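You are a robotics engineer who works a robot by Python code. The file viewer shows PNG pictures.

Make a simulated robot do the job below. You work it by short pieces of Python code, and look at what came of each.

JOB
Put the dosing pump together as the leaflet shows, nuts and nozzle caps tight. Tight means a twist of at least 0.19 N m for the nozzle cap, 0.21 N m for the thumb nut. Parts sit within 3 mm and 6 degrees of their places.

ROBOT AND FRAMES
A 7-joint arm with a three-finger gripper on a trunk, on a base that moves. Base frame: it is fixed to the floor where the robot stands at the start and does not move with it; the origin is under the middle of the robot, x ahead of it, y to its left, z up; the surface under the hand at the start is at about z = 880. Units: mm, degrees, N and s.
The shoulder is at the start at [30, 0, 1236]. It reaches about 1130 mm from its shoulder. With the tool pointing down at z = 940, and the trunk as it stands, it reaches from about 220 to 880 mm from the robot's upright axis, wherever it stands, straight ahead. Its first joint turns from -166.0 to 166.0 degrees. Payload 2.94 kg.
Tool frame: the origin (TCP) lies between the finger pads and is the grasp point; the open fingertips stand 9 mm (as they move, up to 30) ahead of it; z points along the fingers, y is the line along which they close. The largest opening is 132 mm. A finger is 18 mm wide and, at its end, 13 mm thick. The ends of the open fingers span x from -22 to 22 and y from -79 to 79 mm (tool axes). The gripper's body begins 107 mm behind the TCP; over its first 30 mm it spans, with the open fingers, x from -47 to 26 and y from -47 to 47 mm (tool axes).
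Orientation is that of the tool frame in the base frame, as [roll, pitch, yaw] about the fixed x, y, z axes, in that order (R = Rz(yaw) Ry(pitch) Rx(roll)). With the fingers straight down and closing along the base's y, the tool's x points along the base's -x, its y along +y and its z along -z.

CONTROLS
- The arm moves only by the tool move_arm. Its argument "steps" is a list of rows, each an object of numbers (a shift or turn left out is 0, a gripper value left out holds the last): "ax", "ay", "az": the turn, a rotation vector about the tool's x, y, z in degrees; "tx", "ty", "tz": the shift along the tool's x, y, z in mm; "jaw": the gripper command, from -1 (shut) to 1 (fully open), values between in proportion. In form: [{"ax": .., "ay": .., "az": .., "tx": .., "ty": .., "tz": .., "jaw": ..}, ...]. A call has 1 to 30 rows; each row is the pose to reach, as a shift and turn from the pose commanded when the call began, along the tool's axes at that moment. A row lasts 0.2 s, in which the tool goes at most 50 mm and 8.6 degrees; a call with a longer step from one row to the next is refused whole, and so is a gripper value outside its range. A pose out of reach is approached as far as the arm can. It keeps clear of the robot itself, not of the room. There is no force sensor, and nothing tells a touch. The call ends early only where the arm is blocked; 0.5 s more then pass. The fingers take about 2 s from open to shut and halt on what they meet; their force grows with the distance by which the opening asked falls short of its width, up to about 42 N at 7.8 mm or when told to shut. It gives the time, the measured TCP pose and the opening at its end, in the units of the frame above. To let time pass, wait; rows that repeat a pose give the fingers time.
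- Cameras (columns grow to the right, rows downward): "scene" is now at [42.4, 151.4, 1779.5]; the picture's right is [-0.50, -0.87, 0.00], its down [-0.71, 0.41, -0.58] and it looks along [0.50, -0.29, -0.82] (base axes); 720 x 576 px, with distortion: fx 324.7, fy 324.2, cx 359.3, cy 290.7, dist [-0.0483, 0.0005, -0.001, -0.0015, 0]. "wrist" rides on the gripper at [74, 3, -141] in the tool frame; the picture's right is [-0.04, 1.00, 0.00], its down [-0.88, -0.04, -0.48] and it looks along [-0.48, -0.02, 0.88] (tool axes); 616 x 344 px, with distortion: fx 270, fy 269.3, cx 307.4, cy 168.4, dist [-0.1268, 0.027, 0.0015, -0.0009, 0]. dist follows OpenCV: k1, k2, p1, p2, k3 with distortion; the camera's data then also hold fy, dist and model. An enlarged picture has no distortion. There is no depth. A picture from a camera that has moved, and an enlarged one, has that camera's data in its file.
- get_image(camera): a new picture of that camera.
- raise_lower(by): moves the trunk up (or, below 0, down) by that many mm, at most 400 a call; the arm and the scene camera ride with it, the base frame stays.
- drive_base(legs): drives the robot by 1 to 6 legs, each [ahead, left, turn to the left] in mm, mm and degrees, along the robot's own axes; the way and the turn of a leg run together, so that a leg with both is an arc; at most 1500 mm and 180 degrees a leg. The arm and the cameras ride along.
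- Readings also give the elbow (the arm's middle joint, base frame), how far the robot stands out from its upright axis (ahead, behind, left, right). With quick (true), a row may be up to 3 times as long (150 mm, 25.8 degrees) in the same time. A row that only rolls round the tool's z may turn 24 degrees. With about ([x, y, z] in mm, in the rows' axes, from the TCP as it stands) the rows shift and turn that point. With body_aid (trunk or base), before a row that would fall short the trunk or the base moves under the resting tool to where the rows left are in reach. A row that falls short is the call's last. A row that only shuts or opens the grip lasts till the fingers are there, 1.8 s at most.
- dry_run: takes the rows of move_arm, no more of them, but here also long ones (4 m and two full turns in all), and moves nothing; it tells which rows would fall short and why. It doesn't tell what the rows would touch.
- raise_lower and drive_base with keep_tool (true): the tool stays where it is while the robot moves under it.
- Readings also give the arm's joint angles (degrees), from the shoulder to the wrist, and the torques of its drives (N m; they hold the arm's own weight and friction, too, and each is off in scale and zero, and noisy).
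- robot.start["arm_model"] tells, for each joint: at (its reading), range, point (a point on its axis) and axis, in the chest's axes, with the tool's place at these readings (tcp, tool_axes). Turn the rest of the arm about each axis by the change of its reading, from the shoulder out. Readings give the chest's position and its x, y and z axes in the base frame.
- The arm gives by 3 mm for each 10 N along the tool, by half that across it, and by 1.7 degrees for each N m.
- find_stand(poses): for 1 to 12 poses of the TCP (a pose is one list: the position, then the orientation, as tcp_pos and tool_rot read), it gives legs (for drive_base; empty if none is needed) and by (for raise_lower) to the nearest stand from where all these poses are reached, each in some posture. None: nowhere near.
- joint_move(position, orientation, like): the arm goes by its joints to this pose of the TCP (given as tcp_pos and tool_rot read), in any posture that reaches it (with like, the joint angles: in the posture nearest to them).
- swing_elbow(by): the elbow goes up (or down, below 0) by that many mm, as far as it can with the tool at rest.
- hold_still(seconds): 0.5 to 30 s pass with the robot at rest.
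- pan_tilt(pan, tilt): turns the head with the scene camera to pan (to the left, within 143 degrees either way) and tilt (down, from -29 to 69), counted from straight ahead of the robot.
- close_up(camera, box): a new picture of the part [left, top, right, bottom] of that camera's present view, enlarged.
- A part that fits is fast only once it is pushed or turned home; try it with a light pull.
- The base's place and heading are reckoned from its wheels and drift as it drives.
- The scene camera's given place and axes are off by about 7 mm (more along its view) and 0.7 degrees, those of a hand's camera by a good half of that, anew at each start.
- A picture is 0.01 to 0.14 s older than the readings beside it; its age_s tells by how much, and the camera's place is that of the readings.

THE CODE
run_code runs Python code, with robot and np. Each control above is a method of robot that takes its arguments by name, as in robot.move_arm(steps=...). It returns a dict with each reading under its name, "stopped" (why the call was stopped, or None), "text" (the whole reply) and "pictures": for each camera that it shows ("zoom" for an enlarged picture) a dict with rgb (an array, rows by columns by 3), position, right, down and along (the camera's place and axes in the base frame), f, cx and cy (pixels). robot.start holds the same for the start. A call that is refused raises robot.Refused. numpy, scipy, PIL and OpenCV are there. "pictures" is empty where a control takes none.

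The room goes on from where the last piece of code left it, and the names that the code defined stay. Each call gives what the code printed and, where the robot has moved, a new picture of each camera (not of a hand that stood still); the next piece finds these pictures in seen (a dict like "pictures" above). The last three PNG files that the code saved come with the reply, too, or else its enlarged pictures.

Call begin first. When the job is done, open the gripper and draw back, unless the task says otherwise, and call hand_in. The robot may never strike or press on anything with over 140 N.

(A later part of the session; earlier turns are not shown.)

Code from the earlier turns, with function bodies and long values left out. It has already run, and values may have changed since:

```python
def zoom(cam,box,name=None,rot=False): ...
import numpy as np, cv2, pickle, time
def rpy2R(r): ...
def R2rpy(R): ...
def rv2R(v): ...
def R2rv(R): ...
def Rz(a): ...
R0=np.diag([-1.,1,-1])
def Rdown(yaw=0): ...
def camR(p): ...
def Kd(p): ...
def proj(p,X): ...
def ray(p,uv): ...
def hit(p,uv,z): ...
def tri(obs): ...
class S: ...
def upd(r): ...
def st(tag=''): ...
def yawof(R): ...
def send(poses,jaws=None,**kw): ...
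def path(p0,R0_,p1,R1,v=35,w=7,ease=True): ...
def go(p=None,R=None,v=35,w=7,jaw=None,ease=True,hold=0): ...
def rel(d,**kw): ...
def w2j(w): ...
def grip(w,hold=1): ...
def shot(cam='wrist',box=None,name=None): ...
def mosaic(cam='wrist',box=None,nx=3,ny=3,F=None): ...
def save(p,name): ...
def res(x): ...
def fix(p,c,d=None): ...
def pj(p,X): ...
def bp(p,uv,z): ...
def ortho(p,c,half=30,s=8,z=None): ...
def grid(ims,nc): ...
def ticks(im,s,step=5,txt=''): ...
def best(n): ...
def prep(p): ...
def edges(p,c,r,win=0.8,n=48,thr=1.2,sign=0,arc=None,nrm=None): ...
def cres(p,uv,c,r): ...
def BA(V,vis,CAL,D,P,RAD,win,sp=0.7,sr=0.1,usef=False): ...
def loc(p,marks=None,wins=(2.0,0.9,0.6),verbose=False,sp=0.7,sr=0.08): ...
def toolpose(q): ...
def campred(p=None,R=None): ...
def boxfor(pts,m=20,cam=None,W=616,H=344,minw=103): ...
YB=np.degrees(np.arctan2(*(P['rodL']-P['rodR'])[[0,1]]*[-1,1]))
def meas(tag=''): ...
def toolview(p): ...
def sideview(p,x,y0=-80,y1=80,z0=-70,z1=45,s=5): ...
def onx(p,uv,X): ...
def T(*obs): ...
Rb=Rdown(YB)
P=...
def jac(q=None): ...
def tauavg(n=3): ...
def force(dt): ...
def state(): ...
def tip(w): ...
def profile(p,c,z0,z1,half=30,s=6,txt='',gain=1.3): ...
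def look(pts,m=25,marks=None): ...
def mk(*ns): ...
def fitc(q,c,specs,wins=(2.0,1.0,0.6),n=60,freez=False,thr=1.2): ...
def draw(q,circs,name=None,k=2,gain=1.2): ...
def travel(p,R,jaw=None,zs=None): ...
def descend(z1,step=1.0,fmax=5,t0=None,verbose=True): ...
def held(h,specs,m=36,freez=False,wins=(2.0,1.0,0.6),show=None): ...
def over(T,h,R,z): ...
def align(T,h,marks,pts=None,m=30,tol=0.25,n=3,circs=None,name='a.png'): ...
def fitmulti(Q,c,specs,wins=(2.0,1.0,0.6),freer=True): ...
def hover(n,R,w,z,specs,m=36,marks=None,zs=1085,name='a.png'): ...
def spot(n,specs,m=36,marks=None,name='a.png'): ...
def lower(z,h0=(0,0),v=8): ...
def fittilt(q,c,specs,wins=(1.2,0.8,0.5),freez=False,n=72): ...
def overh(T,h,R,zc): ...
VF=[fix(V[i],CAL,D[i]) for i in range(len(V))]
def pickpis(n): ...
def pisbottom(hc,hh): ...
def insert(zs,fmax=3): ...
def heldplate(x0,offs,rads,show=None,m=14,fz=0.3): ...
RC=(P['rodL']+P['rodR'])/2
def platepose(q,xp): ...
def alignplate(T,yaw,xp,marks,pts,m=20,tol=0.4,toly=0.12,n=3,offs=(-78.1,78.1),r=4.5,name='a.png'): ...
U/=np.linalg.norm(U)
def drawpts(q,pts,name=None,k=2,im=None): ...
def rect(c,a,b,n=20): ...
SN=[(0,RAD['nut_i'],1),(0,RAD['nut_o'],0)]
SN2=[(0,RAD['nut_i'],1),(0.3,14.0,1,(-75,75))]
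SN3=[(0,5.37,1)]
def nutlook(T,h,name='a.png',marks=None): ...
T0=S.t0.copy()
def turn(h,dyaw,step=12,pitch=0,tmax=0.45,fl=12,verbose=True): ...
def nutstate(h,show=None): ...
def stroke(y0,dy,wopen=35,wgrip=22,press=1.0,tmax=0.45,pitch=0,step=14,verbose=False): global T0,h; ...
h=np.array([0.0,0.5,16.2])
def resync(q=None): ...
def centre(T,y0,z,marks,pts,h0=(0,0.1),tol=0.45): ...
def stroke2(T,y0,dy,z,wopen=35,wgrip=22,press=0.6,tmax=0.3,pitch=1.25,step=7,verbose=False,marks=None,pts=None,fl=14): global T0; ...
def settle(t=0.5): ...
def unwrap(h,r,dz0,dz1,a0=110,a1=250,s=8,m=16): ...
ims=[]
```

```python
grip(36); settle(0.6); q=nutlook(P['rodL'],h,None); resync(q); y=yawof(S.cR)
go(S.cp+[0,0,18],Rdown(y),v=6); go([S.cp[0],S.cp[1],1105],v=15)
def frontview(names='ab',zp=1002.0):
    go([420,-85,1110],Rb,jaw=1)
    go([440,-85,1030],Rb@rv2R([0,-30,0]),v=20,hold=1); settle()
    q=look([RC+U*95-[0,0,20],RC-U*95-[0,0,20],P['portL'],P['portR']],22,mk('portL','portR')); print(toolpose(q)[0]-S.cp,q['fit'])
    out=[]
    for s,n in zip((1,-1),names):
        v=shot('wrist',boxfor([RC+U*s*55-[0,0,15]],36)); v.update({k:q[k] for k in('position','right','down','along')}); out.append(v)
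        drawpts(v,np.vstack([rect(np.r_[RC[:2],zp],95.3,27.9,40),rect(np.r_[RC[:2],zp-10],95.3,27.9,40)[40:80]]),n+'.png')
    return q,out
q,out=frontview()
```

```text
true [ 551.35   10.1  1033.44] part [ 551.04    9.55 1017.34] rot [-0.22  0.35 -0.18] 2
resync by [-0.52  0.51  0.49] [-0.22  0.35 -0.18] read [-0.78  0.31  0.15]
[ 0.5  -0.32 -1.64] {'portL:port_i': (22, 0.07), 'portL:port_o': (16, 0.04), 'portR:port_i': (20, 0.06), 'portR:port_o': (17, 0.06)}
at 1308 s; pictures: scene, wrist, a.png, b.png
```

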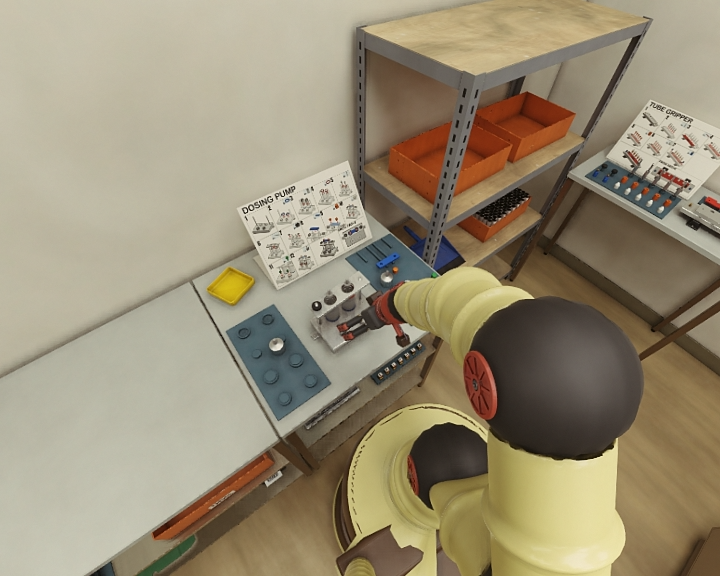

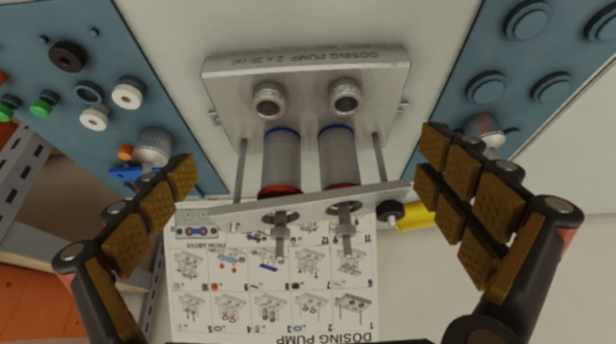

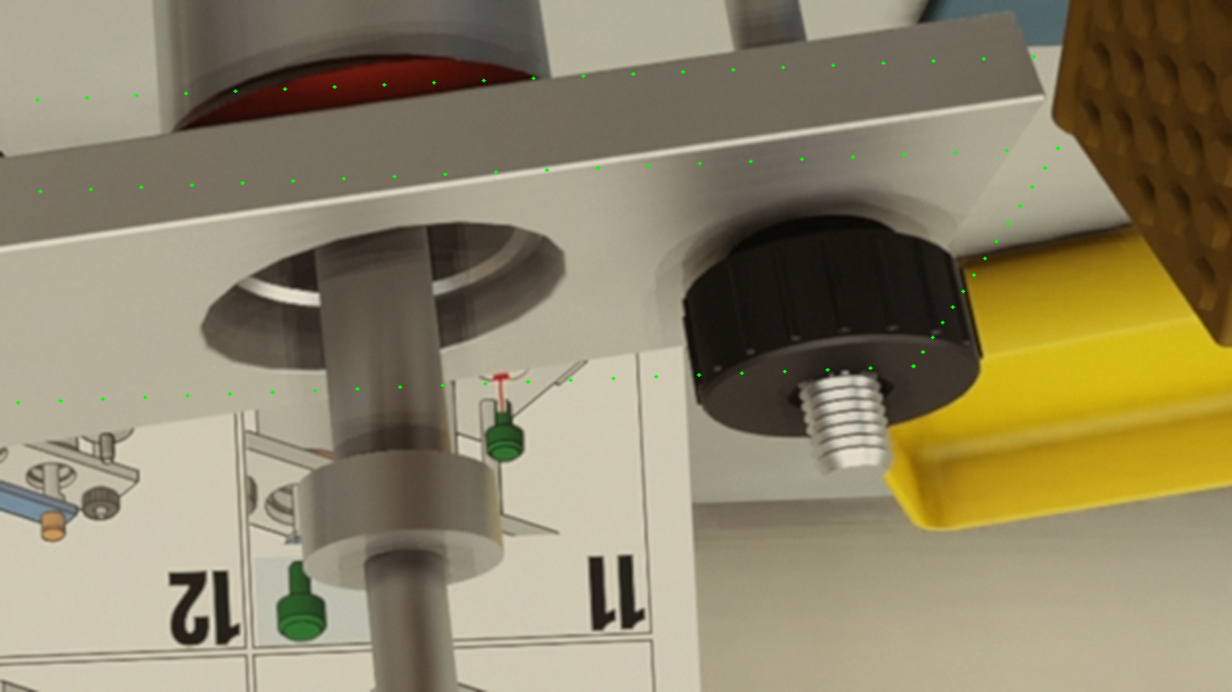

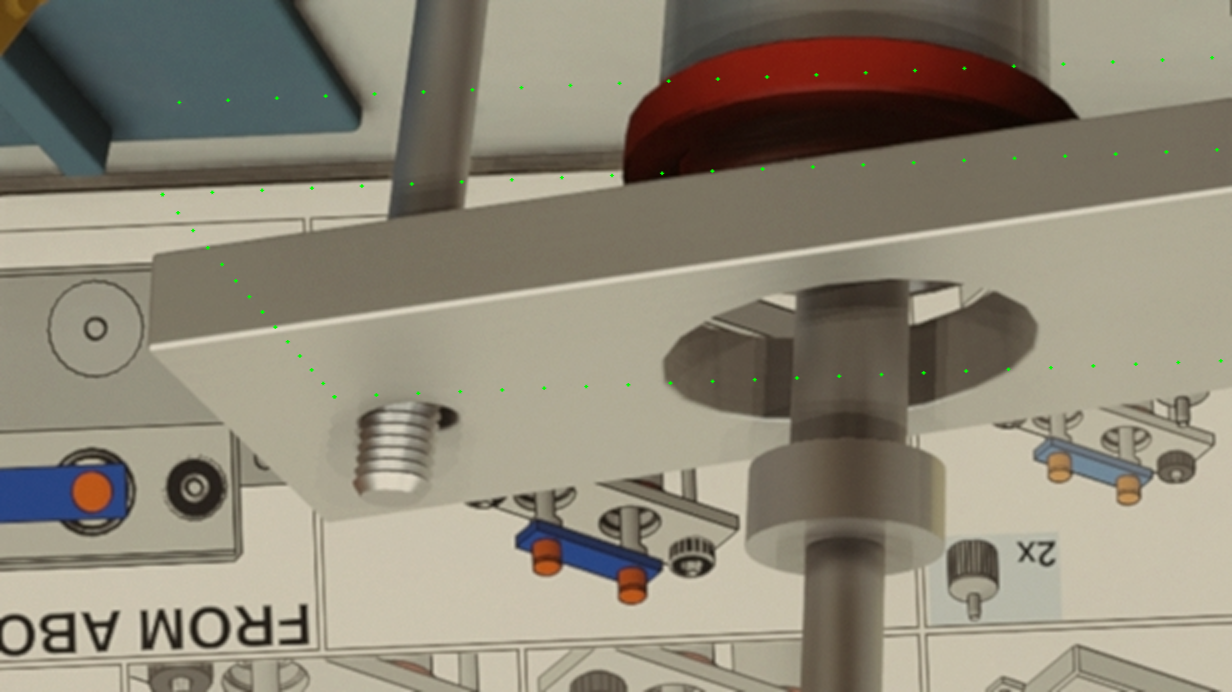

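```python
go([420,-85,1110],Rb,v=20)
travel([*P['rodL'][:2],1060],Rdown(YB+120),jaw=w2j(35),zs=1110)
MPo=mk('portL','portR'); PTL=[P['rodL'],P['portL'],P['portR']]
centre(P['rodL'],YB+120,1060,MPo,PTL); go([S.cp[0],S.cp[1],1034],v=6)
def swing(y):
    a=y-yawof(S.cR); m=int(np.ceil(abs(a)/8)); Rs=S.cR.copy(); p=S.cp.copy()
    if m: send([(p,Rz(a*j/m)@Rs) for j in range(1,m+1)])
def unstroke(T,y1,dy,z,step=14,wgrip=0,verbose=False,pts=None):
    global T0
    if S.jaw<w2j(35)-0.01: grip(35); settle()
    e=centre(T,y1,z,MPo,pts or [T,P['portL'],P['portR']])
    pr=nutstate(np.array([0,0,z-1016.5]))[1]
    swing(y1-dy); T0=tauavg(1); grip(wgrip); settle(0.6); w=S.w
    tq,f=turn([0,0.1,0],dy,step=step,tmax=1.0,pitch=1.25,verbose=verbose,fl=14)
    print('unstroke: protr before',pr,'w',w,'end yaw %.0f'%yawof(S.cR),'tq %.2f'%tq,'F',f)
unstroke(P['rodL'],YB+120,82,1033.3,step=7,verbose=True)
unstroke(P['rodL'],YB+120,82,1033.3,step=10,verbose=True,wgrip=20)
print(nutstate(np.array([0,0,17.]),'a.png')[:2])
```

```text
(53.0, -0.1, -0.14, (4.7, -1.1, -2.6), 26.4)
(60.0, -0.2, -0.11, (4.9, -0.9, -2.8), 26.4)
(66.0, 0.2, -0.04, (4.5, -0.7, -3.1), 26.4)
(73.0, -0.1, -0.07, (6.0, -0.9, -5.9), 26.4)
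(80.0, 0.1, -0.03, (5.5, -0.9, -5.7), 26.4)
(87.0, -0.2, -0.05, (4.7, -0.8, -3.0), 26.4)
(94.0, 0.2, 0.01, (6.0, -1.4, -5.1), 26.4)
(101.0, 0.2, -0.05, (5.4, -1.5, -5.8), 26.4)
(107.0, -0.3, -0.06, (5.1, -0.6, -3.8), 26.4)
(114.0, -0.2, -0.1, (4.4, -0.6, -2.7), 26.4)
(121.0, -0.1, -0.07, (2.9, 0.8, -2.1), 26.4)
(128.0, -0.1, -0.06, (5.2, -0.4, -2.7), 26.4)
unstroke: protr before 9.0 w 26.4 end yaw 128 tq -0.06 F [ 5.18 -0.36 -2.71]
(55.0, -0.3, -0.03, (0.6, -2.0, -1.8), 26.6)
(64.0, 0.2, -0.03, (1.5, -2.1, -1.6), 26.6)
(73.0, 0.2, 0.0, (-0.8, -4.0, 1.6), 26.6)
(82.0, 0.1, -0.01, (1.4, -2.0, 1.3), 26.6)
(92.0, -0.3, 0.0, (2.1, -1.5, -1.7), 26.6)
(101.0, 0.1, 0.03, (1.4, -1.7, 1.8), 26.6)
(110.0, -0.2, -0.09, (2.0, 0.2, 3.6), 26.6)
(119.0, -0.0, -0.04, (2.9, 0.8, 1.7), 26.6)
(128.0, 0.2, 0.0, (4.4, -0.8, 1.3), 26.6)
unstroke: protr before 8.75 w 26.6 end yaw 128 tq 0.00 F [ 4.4  -0.8   1.26]
(array([-1.29,  0.47, 17.  ]), np.float64(8.5))
at 1363 s; pictures: scene, wrist, a.png
```

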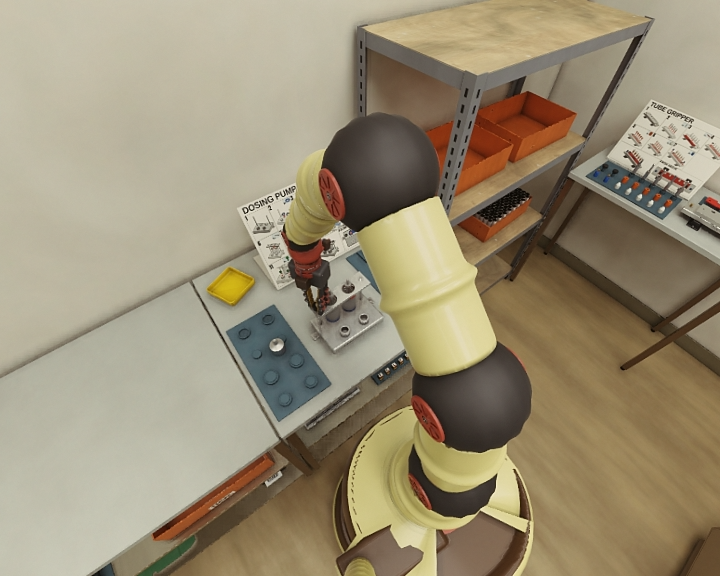

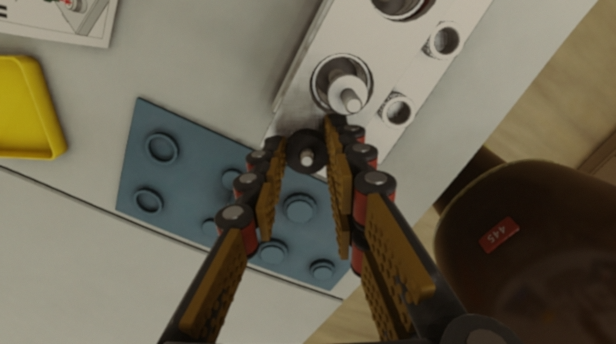

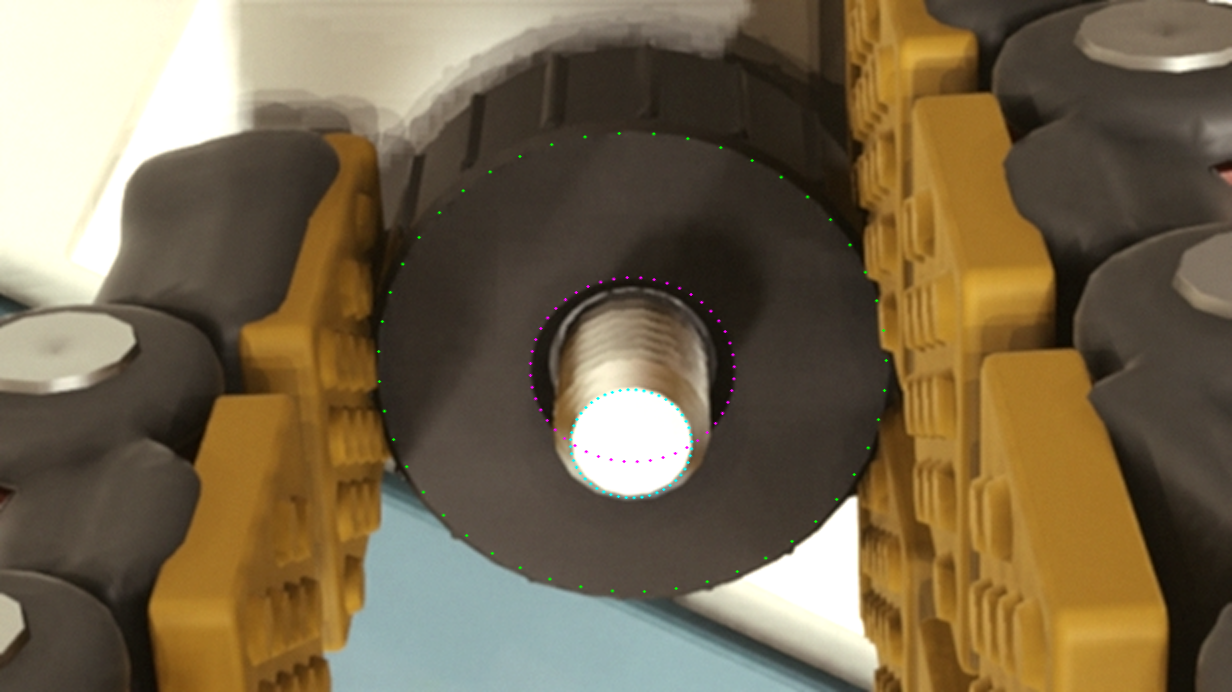

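```python
for i in range(9):
    unstroke(P['rodL'],YB+120,82,1033.5+0.15*i,step=28,wgrip=22)
print(nutstate(np.array([0,0,16.]),'c.png')[:2])
grip(36); settle(0.6); q=nutlook(P['rodL'],h,None); resync(q); y=yawof(S.cR)
go(S.cp+[0,0,18],Rdown(y),v=6); go([S.cp[0],S.cp[1],1105],v=15)
q,out=frontview()
```

```text
unstroke: protr before 8.75 w 26.2 end yaw 128 tq 0.00 F [ 3.22  0.42 -0.09]
unstroke: protr before 8.5 w 26.7 end yaw 128 tq 0.00 F [ 0.    3.74 -1.84]
unstroke: protr before 8.0 w 26.1 end yaw 128 tq 0.04 F [-2.66 -0.38 -0.66]
unstroke: protr before 7.75 w 25.9 end yaw 128 tq -0.04 F [-0.03 -2.26  1.84]
unstroke: protr before 7.5 w 26.5 end yaw 128 tq -0.04 F [ 6.37 -3.82 -2.94]
unstroke: protr before 7.25 w 26.2 end yaw 128 tq -0.01 F [ 1.05 -1.62 -0.87]
unstroke: protr before 7.0 w 26.8 end yaw 128 tq 0.08 F [1.66 6.49 1.88]
unstroke: protr before 7.0 w 26.0 end yaw 128 tq 0.02 F [ 1.01 -1.63 -1.3 ]
unstroke: protr before 6.25 w 26.1 end yaw 128 tq -0.01 F [1.74 0.6  2.64]
(array([ 0.13, -0.24, 16.  ]), np.float64(6.25))
true [ 550.97    9.67 1034.2 ] part [ 551.37    9.4  1018.1 ] rot [ 0.2   0.04 -0.15] 4
resync by [-0.92 -0.31 -0.78] [ 0.2   0.04 -0.15] read [-0.59 -1.08  0.32]
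[ 0.53  0.19 -1.98] {'portL:port_i': (22, 0.04), 'portL:port_o': (17, 0.06), 'portR:port_i': (21, 0.05), 'portR:port_o': (16, 0.12)}
at 1496 s; pictures: scene, wrist, c.png, a.png, b.png
```

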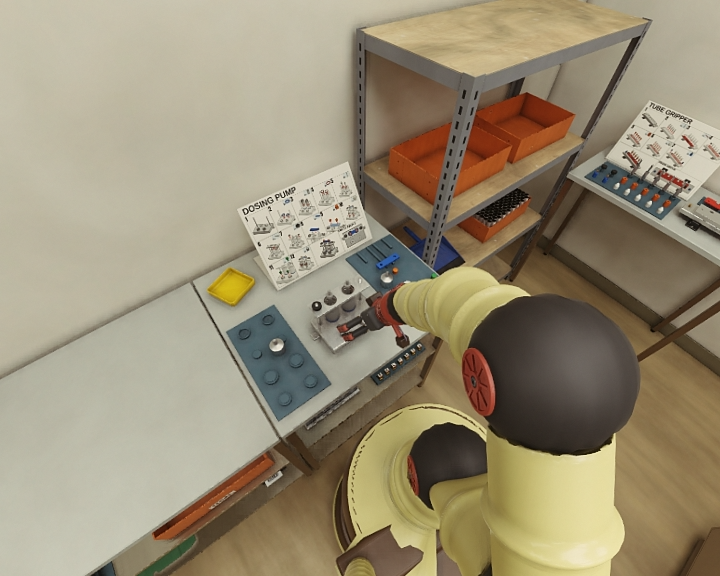

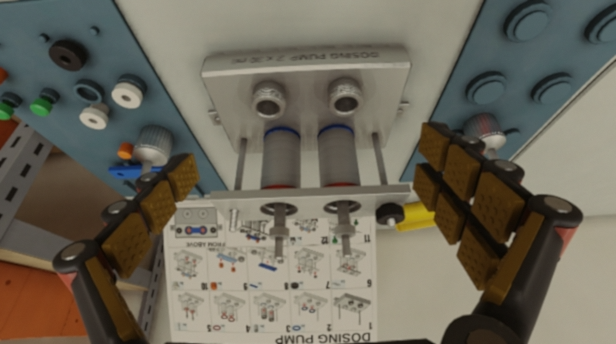

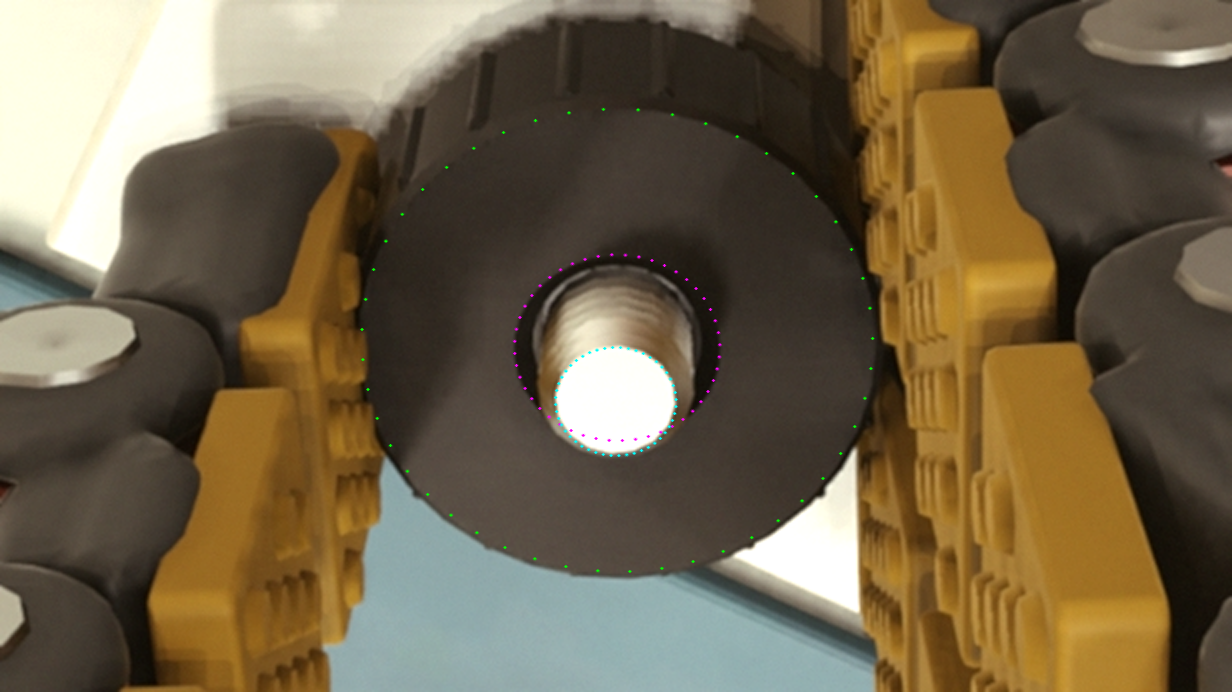

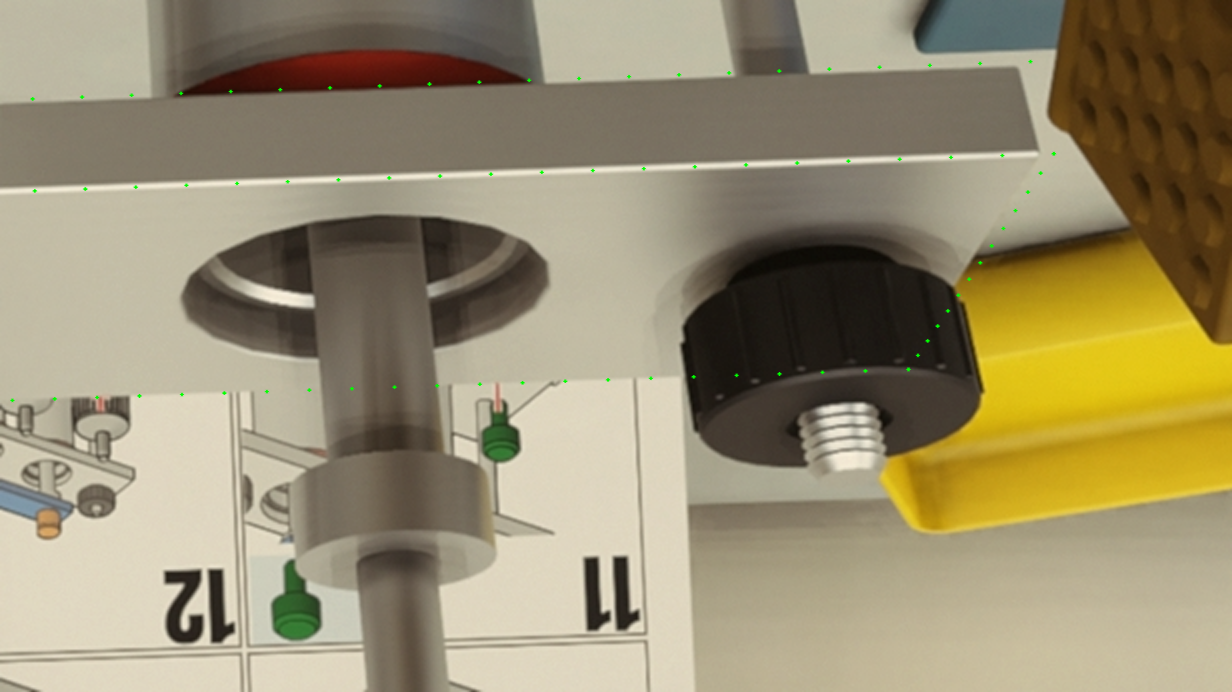

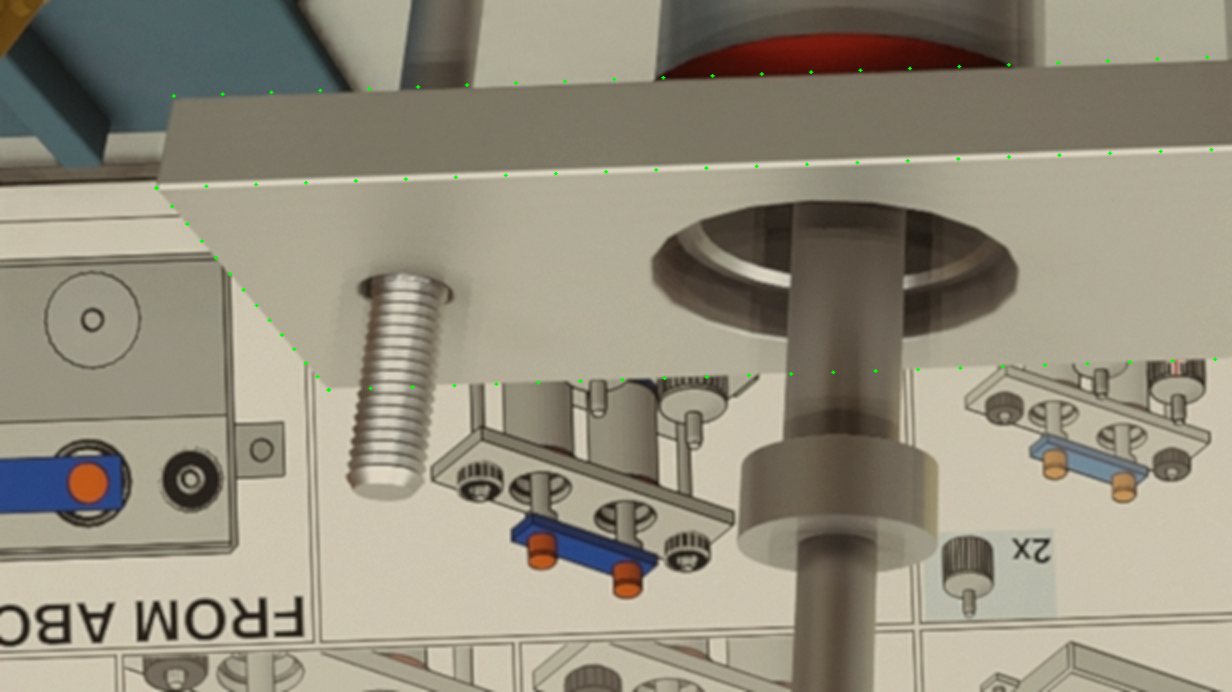

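```python
print('peg',bp(VF[4],[(876,194)],892),'holder',bp(VF[4],[(900,332)],895))
go([420,-85,1110],Rb,v=20)
ok=hover('nutR',Rdown(53),38,960,SN,m=30,zs=1110,name='b.png'); assert ok
lower(917.5,(0,0.1)); ok=spot('nutR',SN,m=20,name='a.png')
```

```text
peg [[ 454.7  -323.55  892.  ]] holder [[ 518.53 -314.12  895.  ]]
nutR at [ 469.36 -303.75  901.46] moved [0.75 1.36 0.  ] [(59, 0.11, 0.15), (53, 0.01, 0.17)] true-cmd [1.82 0.38 1.13] in tool [ 0.22  1.47 59.66]
nutR at [ 468.22 -304.22  901.46] moved [-0.39  0.89  0.  ] [(57, 0.01, 0.19), (53, 0.01, 0.13)] true-cmd [-0.31 -0.46  0.06] in tool [-1.16 -0.45 16.11]
at 1508 s; pictures: scene, wrist, b.png, a.png
```

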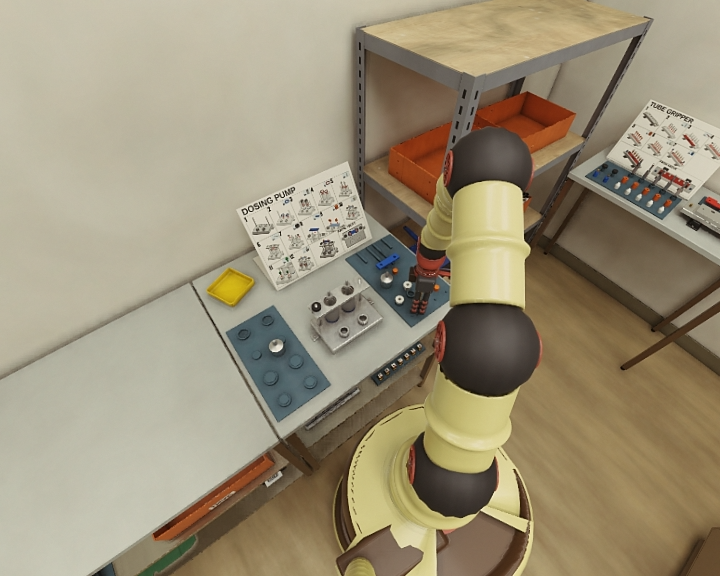

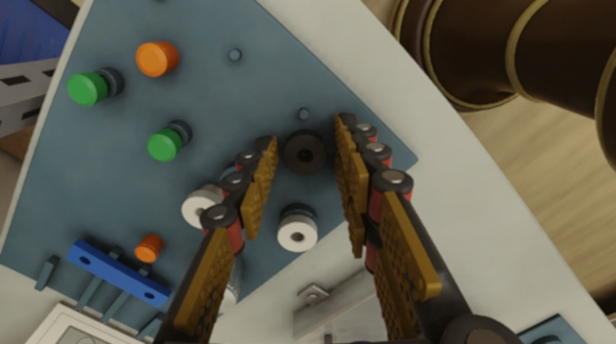

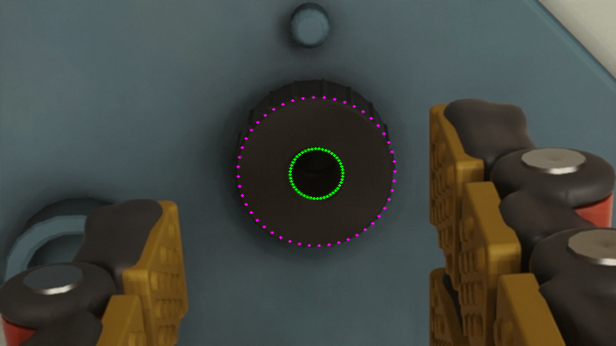

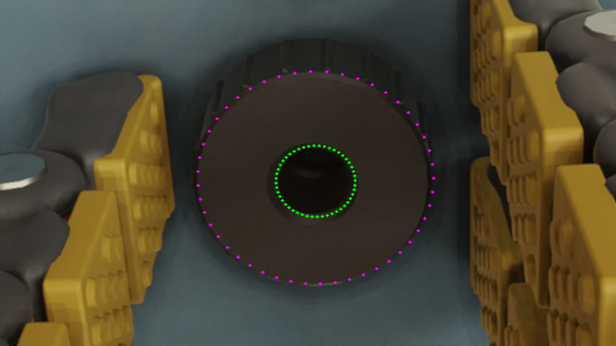

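```python
rel(S.cR@np.array([-0.8,-0.5,0])); grip(22); settle(0.8); st(); rel([0,0,15],v=6); go([S.cp[0],S.cp[1],1105])
YR=YB-60; RN=Rdown(YR)
go([P['rodR'][0]-20,P['rodR'][1]-30,1105],RN,hold=1); settle()
h=np.array([-0.4,0.0,15.5]); h,_=held(h,SN2[1:],m=16); c,info=fitc(S.hq,R0@h,SN3,wins=(0.6,0.35,0.3),thr=0.3); print(R0@c,info)
draw(S.hq,[(c,5.37),(c,13.4),(c-[0,0,15],4.55)],'b.png')
assert np.linalg.norm(R0@c-h)<0.7
h=R0@c
travel(overh(P['rodR'],h,RN,1024.5+17+5),RN,zs=1100)
PTR=[P['rodR'],P['portL'],P['portR']]
q=align(P['rodR'],h,MPo,PTR,18,circs=[(0,5.37),(0,13.4)],tol=0.45)
f=insert([(1036,1.0)],fmax=4.5); nutlook(P['rodR'],h,None); print(nutstate(h,'c.png')[:2])
```

```text
p [ 467.  -305.8  918.1] cmd [ 468.27 -304.12  917.5 ] d [-1.27 -1.68  0.6 ] rot err [ 0.16 -0.12  0.1 ] yaw 53.1 w 26.4 t 1510.9
held [-0.11  0.26 15.5 ] [(59, -0.0, 0.04)]
[-0.58  0.17 15.5 ] [(46, 0.01, 0.01)]
part at [ 573.85 -144.22 1046.3 ] err [-0.4  -0.81] true-cmd [ 0.33  0.83 -0.2 ] tilt [-0.08 -0.26  0.1 ] marks 2
part at [ 573.62 -144.79 1046.39] err [-0.18 -0.23] true-cmd [ 0.5   1.05 -0.11] tilt [-0.05 -0.28  0.16] marks 2
{'portR:port_i': (35, 0.08), 'portR:port_o': (39, 0.04)}
[(1061.0, -0.3, 0.0, -0.0), (1060.0, -0.1, 0.1, 0.5), (1059.0, -0.1, -0.1, 0.4), (1058.0, 0.0, 0.2, -0.1), (1057.0, 0.1, 0.2, 0.4), (1056.0, -0.2, 0.7, 0.9), (1055.0, -0.1, -0.0, -0.3), (1054.0, -0.1, 0.1, 0.5), (1053.0, 0.1, 1.0, -0.0), (1052.0, 0.5, 1.5, 0.8), (1051.0, 0.1, 0.1, 0.3), (1050.0, 0.1, 1.2, -0.6), (1049.0, 0.0, 0.0, 0.4), (1048.0, 0.2, -0.1, -0.1), (1047.0, 0.2, -0.2, -0.2), (1046.0, 0.0, 0.0, -0.5), (1045.0, -0.1, 0.3, -0.5), (1044.0, 0.1, 1.3, -0.0), (1043.0, 0.1, 0.3, -0.1), (1042.0, -0.0, 0.1, -0.2), (1041.0, 0.1, -0.0, 0.3), (1040.0, 0.2, -0.2, 0.2), (1039.0, 0.6, 1.5, 0.8), (1038.0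, 1.3, 1.4, 0.9), (1037.0, 1.3, 1.5, 0.9), (1036.0, -1.0, -0.1, 4.7)]
true [ 573.45 -144.84 1038.67] part [ 573.99 -145.22 1023.17] rot [-0.09 -0.16  0.32] 2
(array([-0.25,  0.24, 15.5 ]), np.float64(2.0))
at 1550 s; pictures: scene, wrist, b.png, a.png, c.png
```

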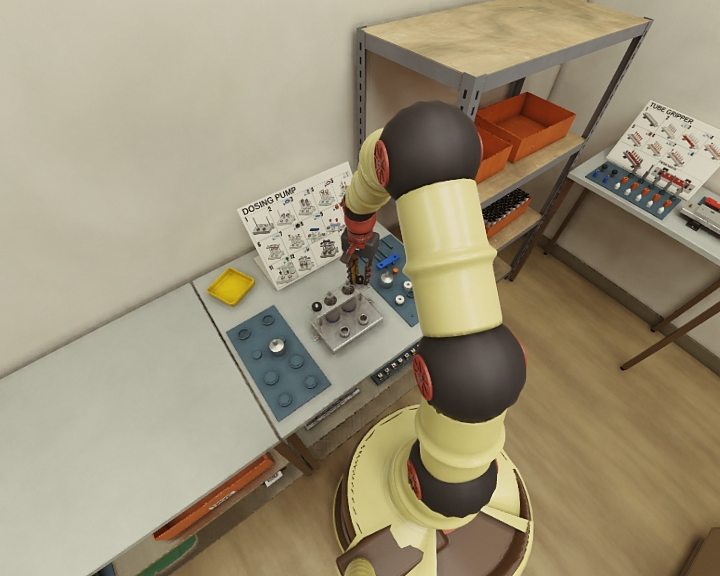

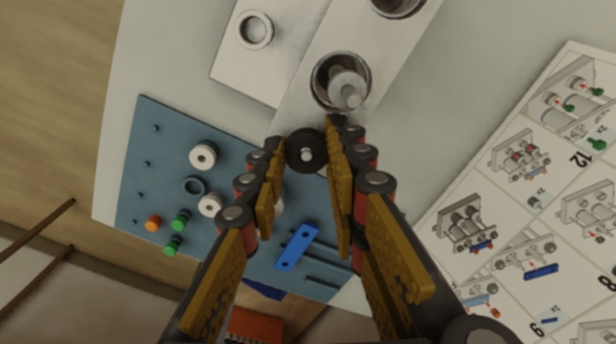

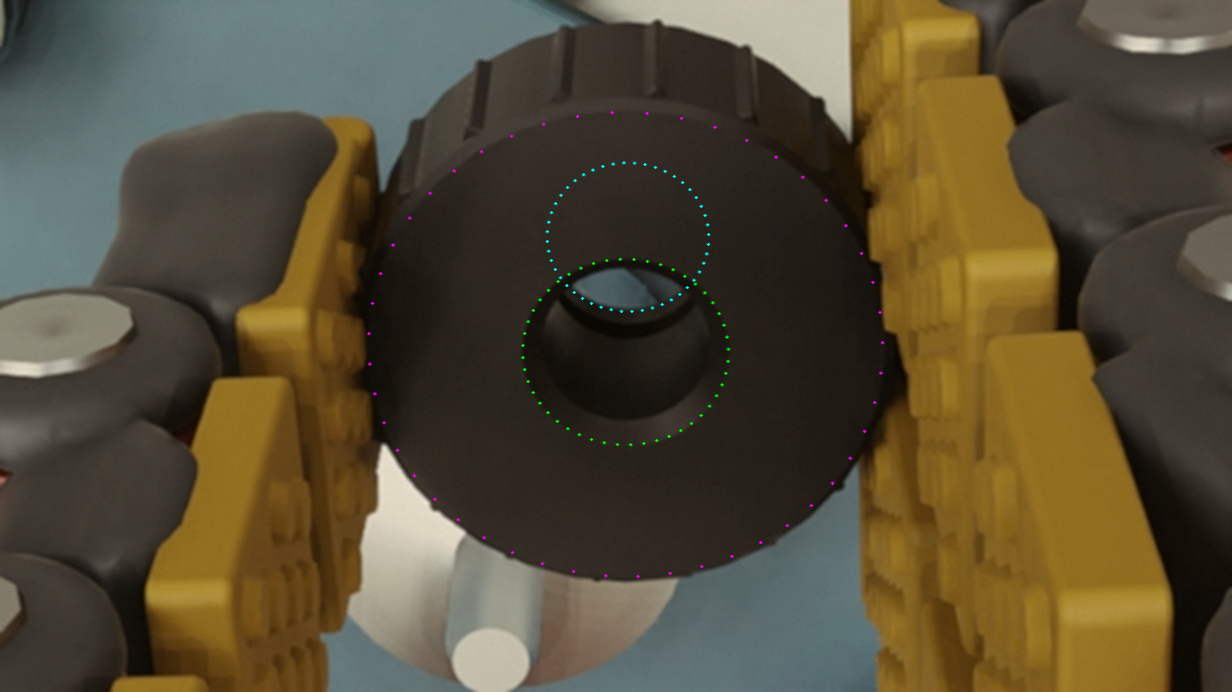

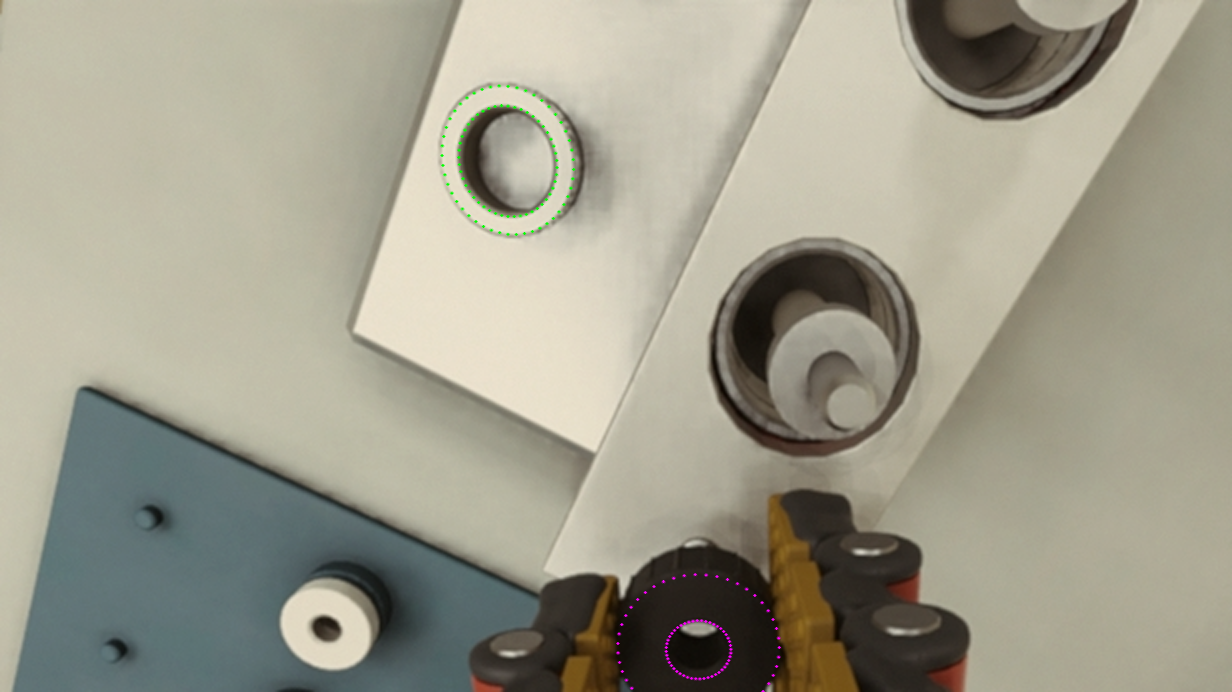

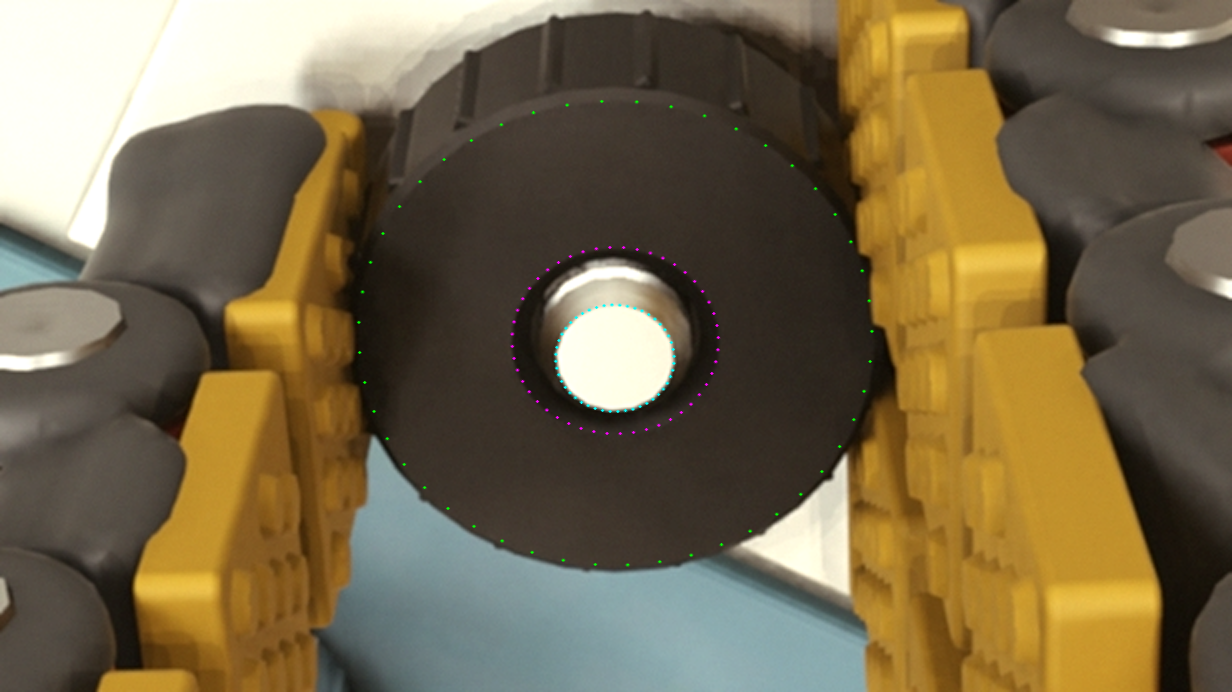

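```python
T0=S.t0.copy(); rel([0,0,0.5]); turn(h,-82,step=14,pitch=1.25)
pr=2.3
for i in range(13):
    z=1024.5-pr+15
    tq,f=stroke2(P['rodR'],YR,-82,z,step=28,press=0.6,tmax=0.15)
    if i%2==0 or i>9: pr=nutstate(np.array([0,0,14.5]),'a.png')[1]; print('   protr',pr)
    else: pr+=0.28
    if pr>=6.0 or abs(tq)>0.15: break
```

```text
(-66.0, 0.0, -0.01, (-0.6, 0.0, 4.3), 26.4)
(-79.0, 0.1, -0.04, (-0.7, 1.1, 6.6), 26.4)
(-93.0, 0.0, 0.04, (-0.6, -0.3, 4.4), 26.4)
(-107.0, 0.1, 0.01, (-2.9, 0.2, 4.9), 26.4)
(-120.0, -0.1, -0.04, (-1.8, 1.7, 4.4), 26.4)
(-134.0, -0.1, 0.04, (-2.6, 0.4, 2.5), 25.8)
stroke: e [-0.07  0.37  0.  ] w 26.4 end yaw -134 tq 0.07 F [-6.52  1.89  0.87]
   protr 2.75
stroke: e [0.72 0.71 1.12] w 26.4 end yaw -134 tq 0.00 F [-1.68  2.53  1.22]
stroke: e [-0.13 -0.48 -0.18] w 26.2 end yaw -134 tq -0.01 F [0.92 1.97 1.66]
   protr 3.25
stroke: e [-0.33 -0.23  0.52] w 26.0 end yaw -134 tq -0.03 F [ 1.09  1.64 -1.83]
stroke: e [-0.05 -0.38 -0.98] w 26.0 end yaw -134 tq 0.03 F [-1.18 -0.91  4.63]
   protr 3.75
stroke: e [ 0.46  0.2  -1.12] w 26.5 end yaw -134 tq -0.06 F [-3.68  0.85  4.94]
stroke: e [0.26 0.11 0.39] w 26.4 end yaw -134 tq 0.01 F [-1.91  2.93 -1.2 ]
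   protr 4.25
stroke: e [ 0.34 -0.38 -0.42] w 26.5 end yaw -134 tq 0.01 F [2.13 3.52 0.68]
stroke: e [ 0.25 -0.74 -0.07] w 26.4 end yaw -134 tq -0.02 F [ 4.08  0.5  -1.63]
   protr 5.0
stroke: e [-0.67  0.13 -0.03] w 25.9 end yaw -134 tq -0.01 F [-1.31 -0.32  2.14]
stroke: e [ 0.32 -0.37 -2.16] w 26.4 end yaw -134 tq -0.07 F [-0.97 -0.75  2.07]
   protr 5.25
stroke: e [ 0.11  0.05 -0.3 ] w 26.1 end yaw -134 tq -0.01 F [0.81 1.8  1.48]
   protr 5.75
stroke: e [-0.31  0.24  0.09] w 26.2 end yaw -134 tq -0.04 F [-8.17  2.11  6.25]
   protr 6.0
at 1743 s; pictures: scene, wrist, a.png
```

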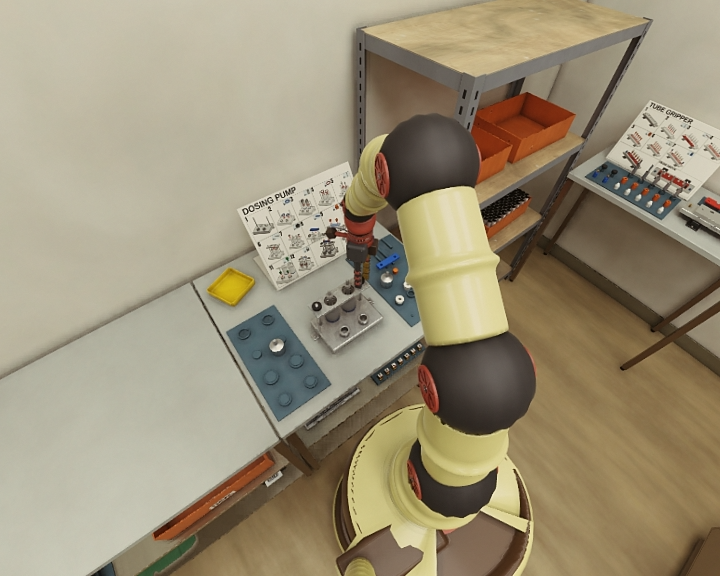

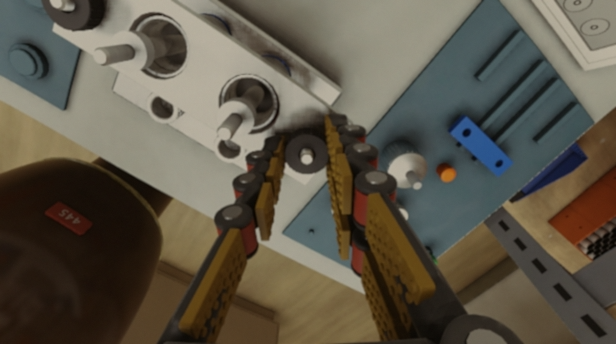

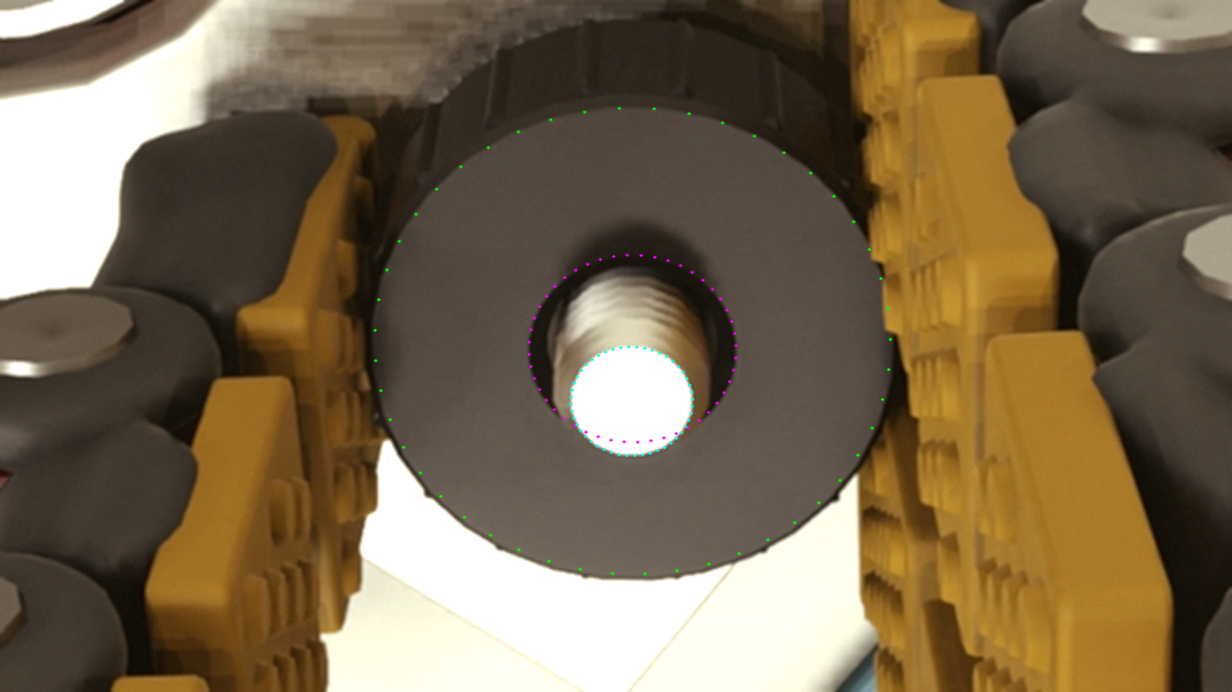

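```python
for i in range(3):
    tq,f=stroke2(P['rodR'],YR,-82,1033.2,step=7,press=0.3,tmax=0.13,wgrip=20,verbose=True)
    print('   protr',nutstate(np.array([0,0,15]),'a.png')[1])
    if abs(tq)>0.13: break
print(tauavg(4)[6])
```

```text
(-59.0, -0.1, 0.04, (-5.6, -1.9, 2.5), 26.1)
(-66.0, 0.2, 0.04, (-2.2, -1.1, 1.6), 26.1)
(-73.0, 0.2, -0.01, (-3.2, -2.6, 2.4), 26.1)
(-79.0, 0.3, 0.03, (-2.8, -2.3, 2.2), 26.1)
(-86.0, 0.2, 0.05, (-2.9, -2.1, 2.1), 26.1)
(-93.0, 0.1, -0.01, (-1.9, -0.6, 1.9), 26.1)
(-100.0, -0.1, -0.01, (0.6, 1.9, 1.8), 26.1)
(-107.0, 0.2, 0.0, (-1.3, -0.3, 3.0), 26.1)
(-114.0, 0.3, 0.04, (1.0, 1.8, -1.4), 26.1)
(-120.0, 0.3, -0.01, (1.4, 1.9, -1.5), 26.1)
(-127.0, 0.0, 0.03, (1.1, 2.0, 1.7), 26.1)
(-134.0, 0.3, -0.01, (1.3, 1.8, 1.8), 26.1)
stroke: e [-0.15 -0.84 -1.24] w 26.1 end yaw -134 tq -0.01 F [1.29 1.83 1.8 ]
   protr 6.25
(-59.0, -0.2, -0.02, (-1.1, 2.5, 2.6), 25.9)
(-66.0, -0.1, 0.07, (-2.7, 0.8, 3.1), 25.9)
(-73.0, -0.2, -0.02, (-3.6, 0.6, 2.9), 25.9)
(-79.0, -0.0, 0.07, (-3.5, 1.8, 2.7), 25.9)
(-86.0, -0.3, -0.06, (-1.6, -1.0, 2.2), 25.9)
(-93.0, 0.0, -0.05, (-1.4, -1.0, 1.8), 25.9)
(-100.0, 0.2, 0.02, (-0.8, -0.7, 1.6), 25.9)
(-107.0, 0.1, 0.04, (-4.1, -0.3, 2.9), 25.9)
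(-114.0, 0.1, -0.01, (-4.2, -0.2, 3.0), 25.9)
(-120.0, 0.1, 0.04, (-1.3, -0.9, 2.2), 25.9)
(-127.0, 0.1, -0.01, (-1.0, -0.7, -1.1), 25.9)
(-134.0, -0.2, -0.0, (-4.1, -0.1, 2.4), 25.9)
stroke: e [ 0.33  0.32 -0.27] w 26.6 end yaw -134 tq -0.00 F [-4.11 -0.13  2.4 ]
   protr 6.75
(-59.0, 0.1, 0.01, (-1.7, -0.6, 2.2), 25.8)
(-66.0, -0.2, 0.03, (-2.8, -2.4, 2.6), 25.8)
(-73.0, 0.2, 0.04, (-1.6, -0.5, -0.6), 25.8)
(-79.0, -0.1, -0.01, (-3.7, -2.3, 2.4), 25.8)
(-86.0, 0.0, 0.03, (-4.9, 0.6, 3.0), 25.8)
(-93.0, -0.1, 0.04, (-4.3, 0.5, 2.9), 25.8)
(-100.0, -0.2, 0.06, (-4.1, 0.6, 2.4), 25.8)
(-107.0, -0.2, 0.09, (-3.6, 0.7, 0.7), 25.8)
(-114.0, 0.0, 0.03, (-1.8, 0.0, -0.9), 25.8)
(-120.0, 0.2, 0.06, (-4.9, -1.1, 0.1), 25.8)
(-127.0, -0.1, -0.03, (-3.8, 0.6, -0.5), 25.8)
(-134.0, 0.2, 0.05, (-5.5, -0.9, 0.3), 25.8)
stroke: e [0.05 0.04 0.62] w 25.8 end yaw -134 tq 0.05 F [-5.48 -0.95  0.28]
   protr 7.0
0.0525
at 1817 s; pictures: scene, wrist, a.png
```

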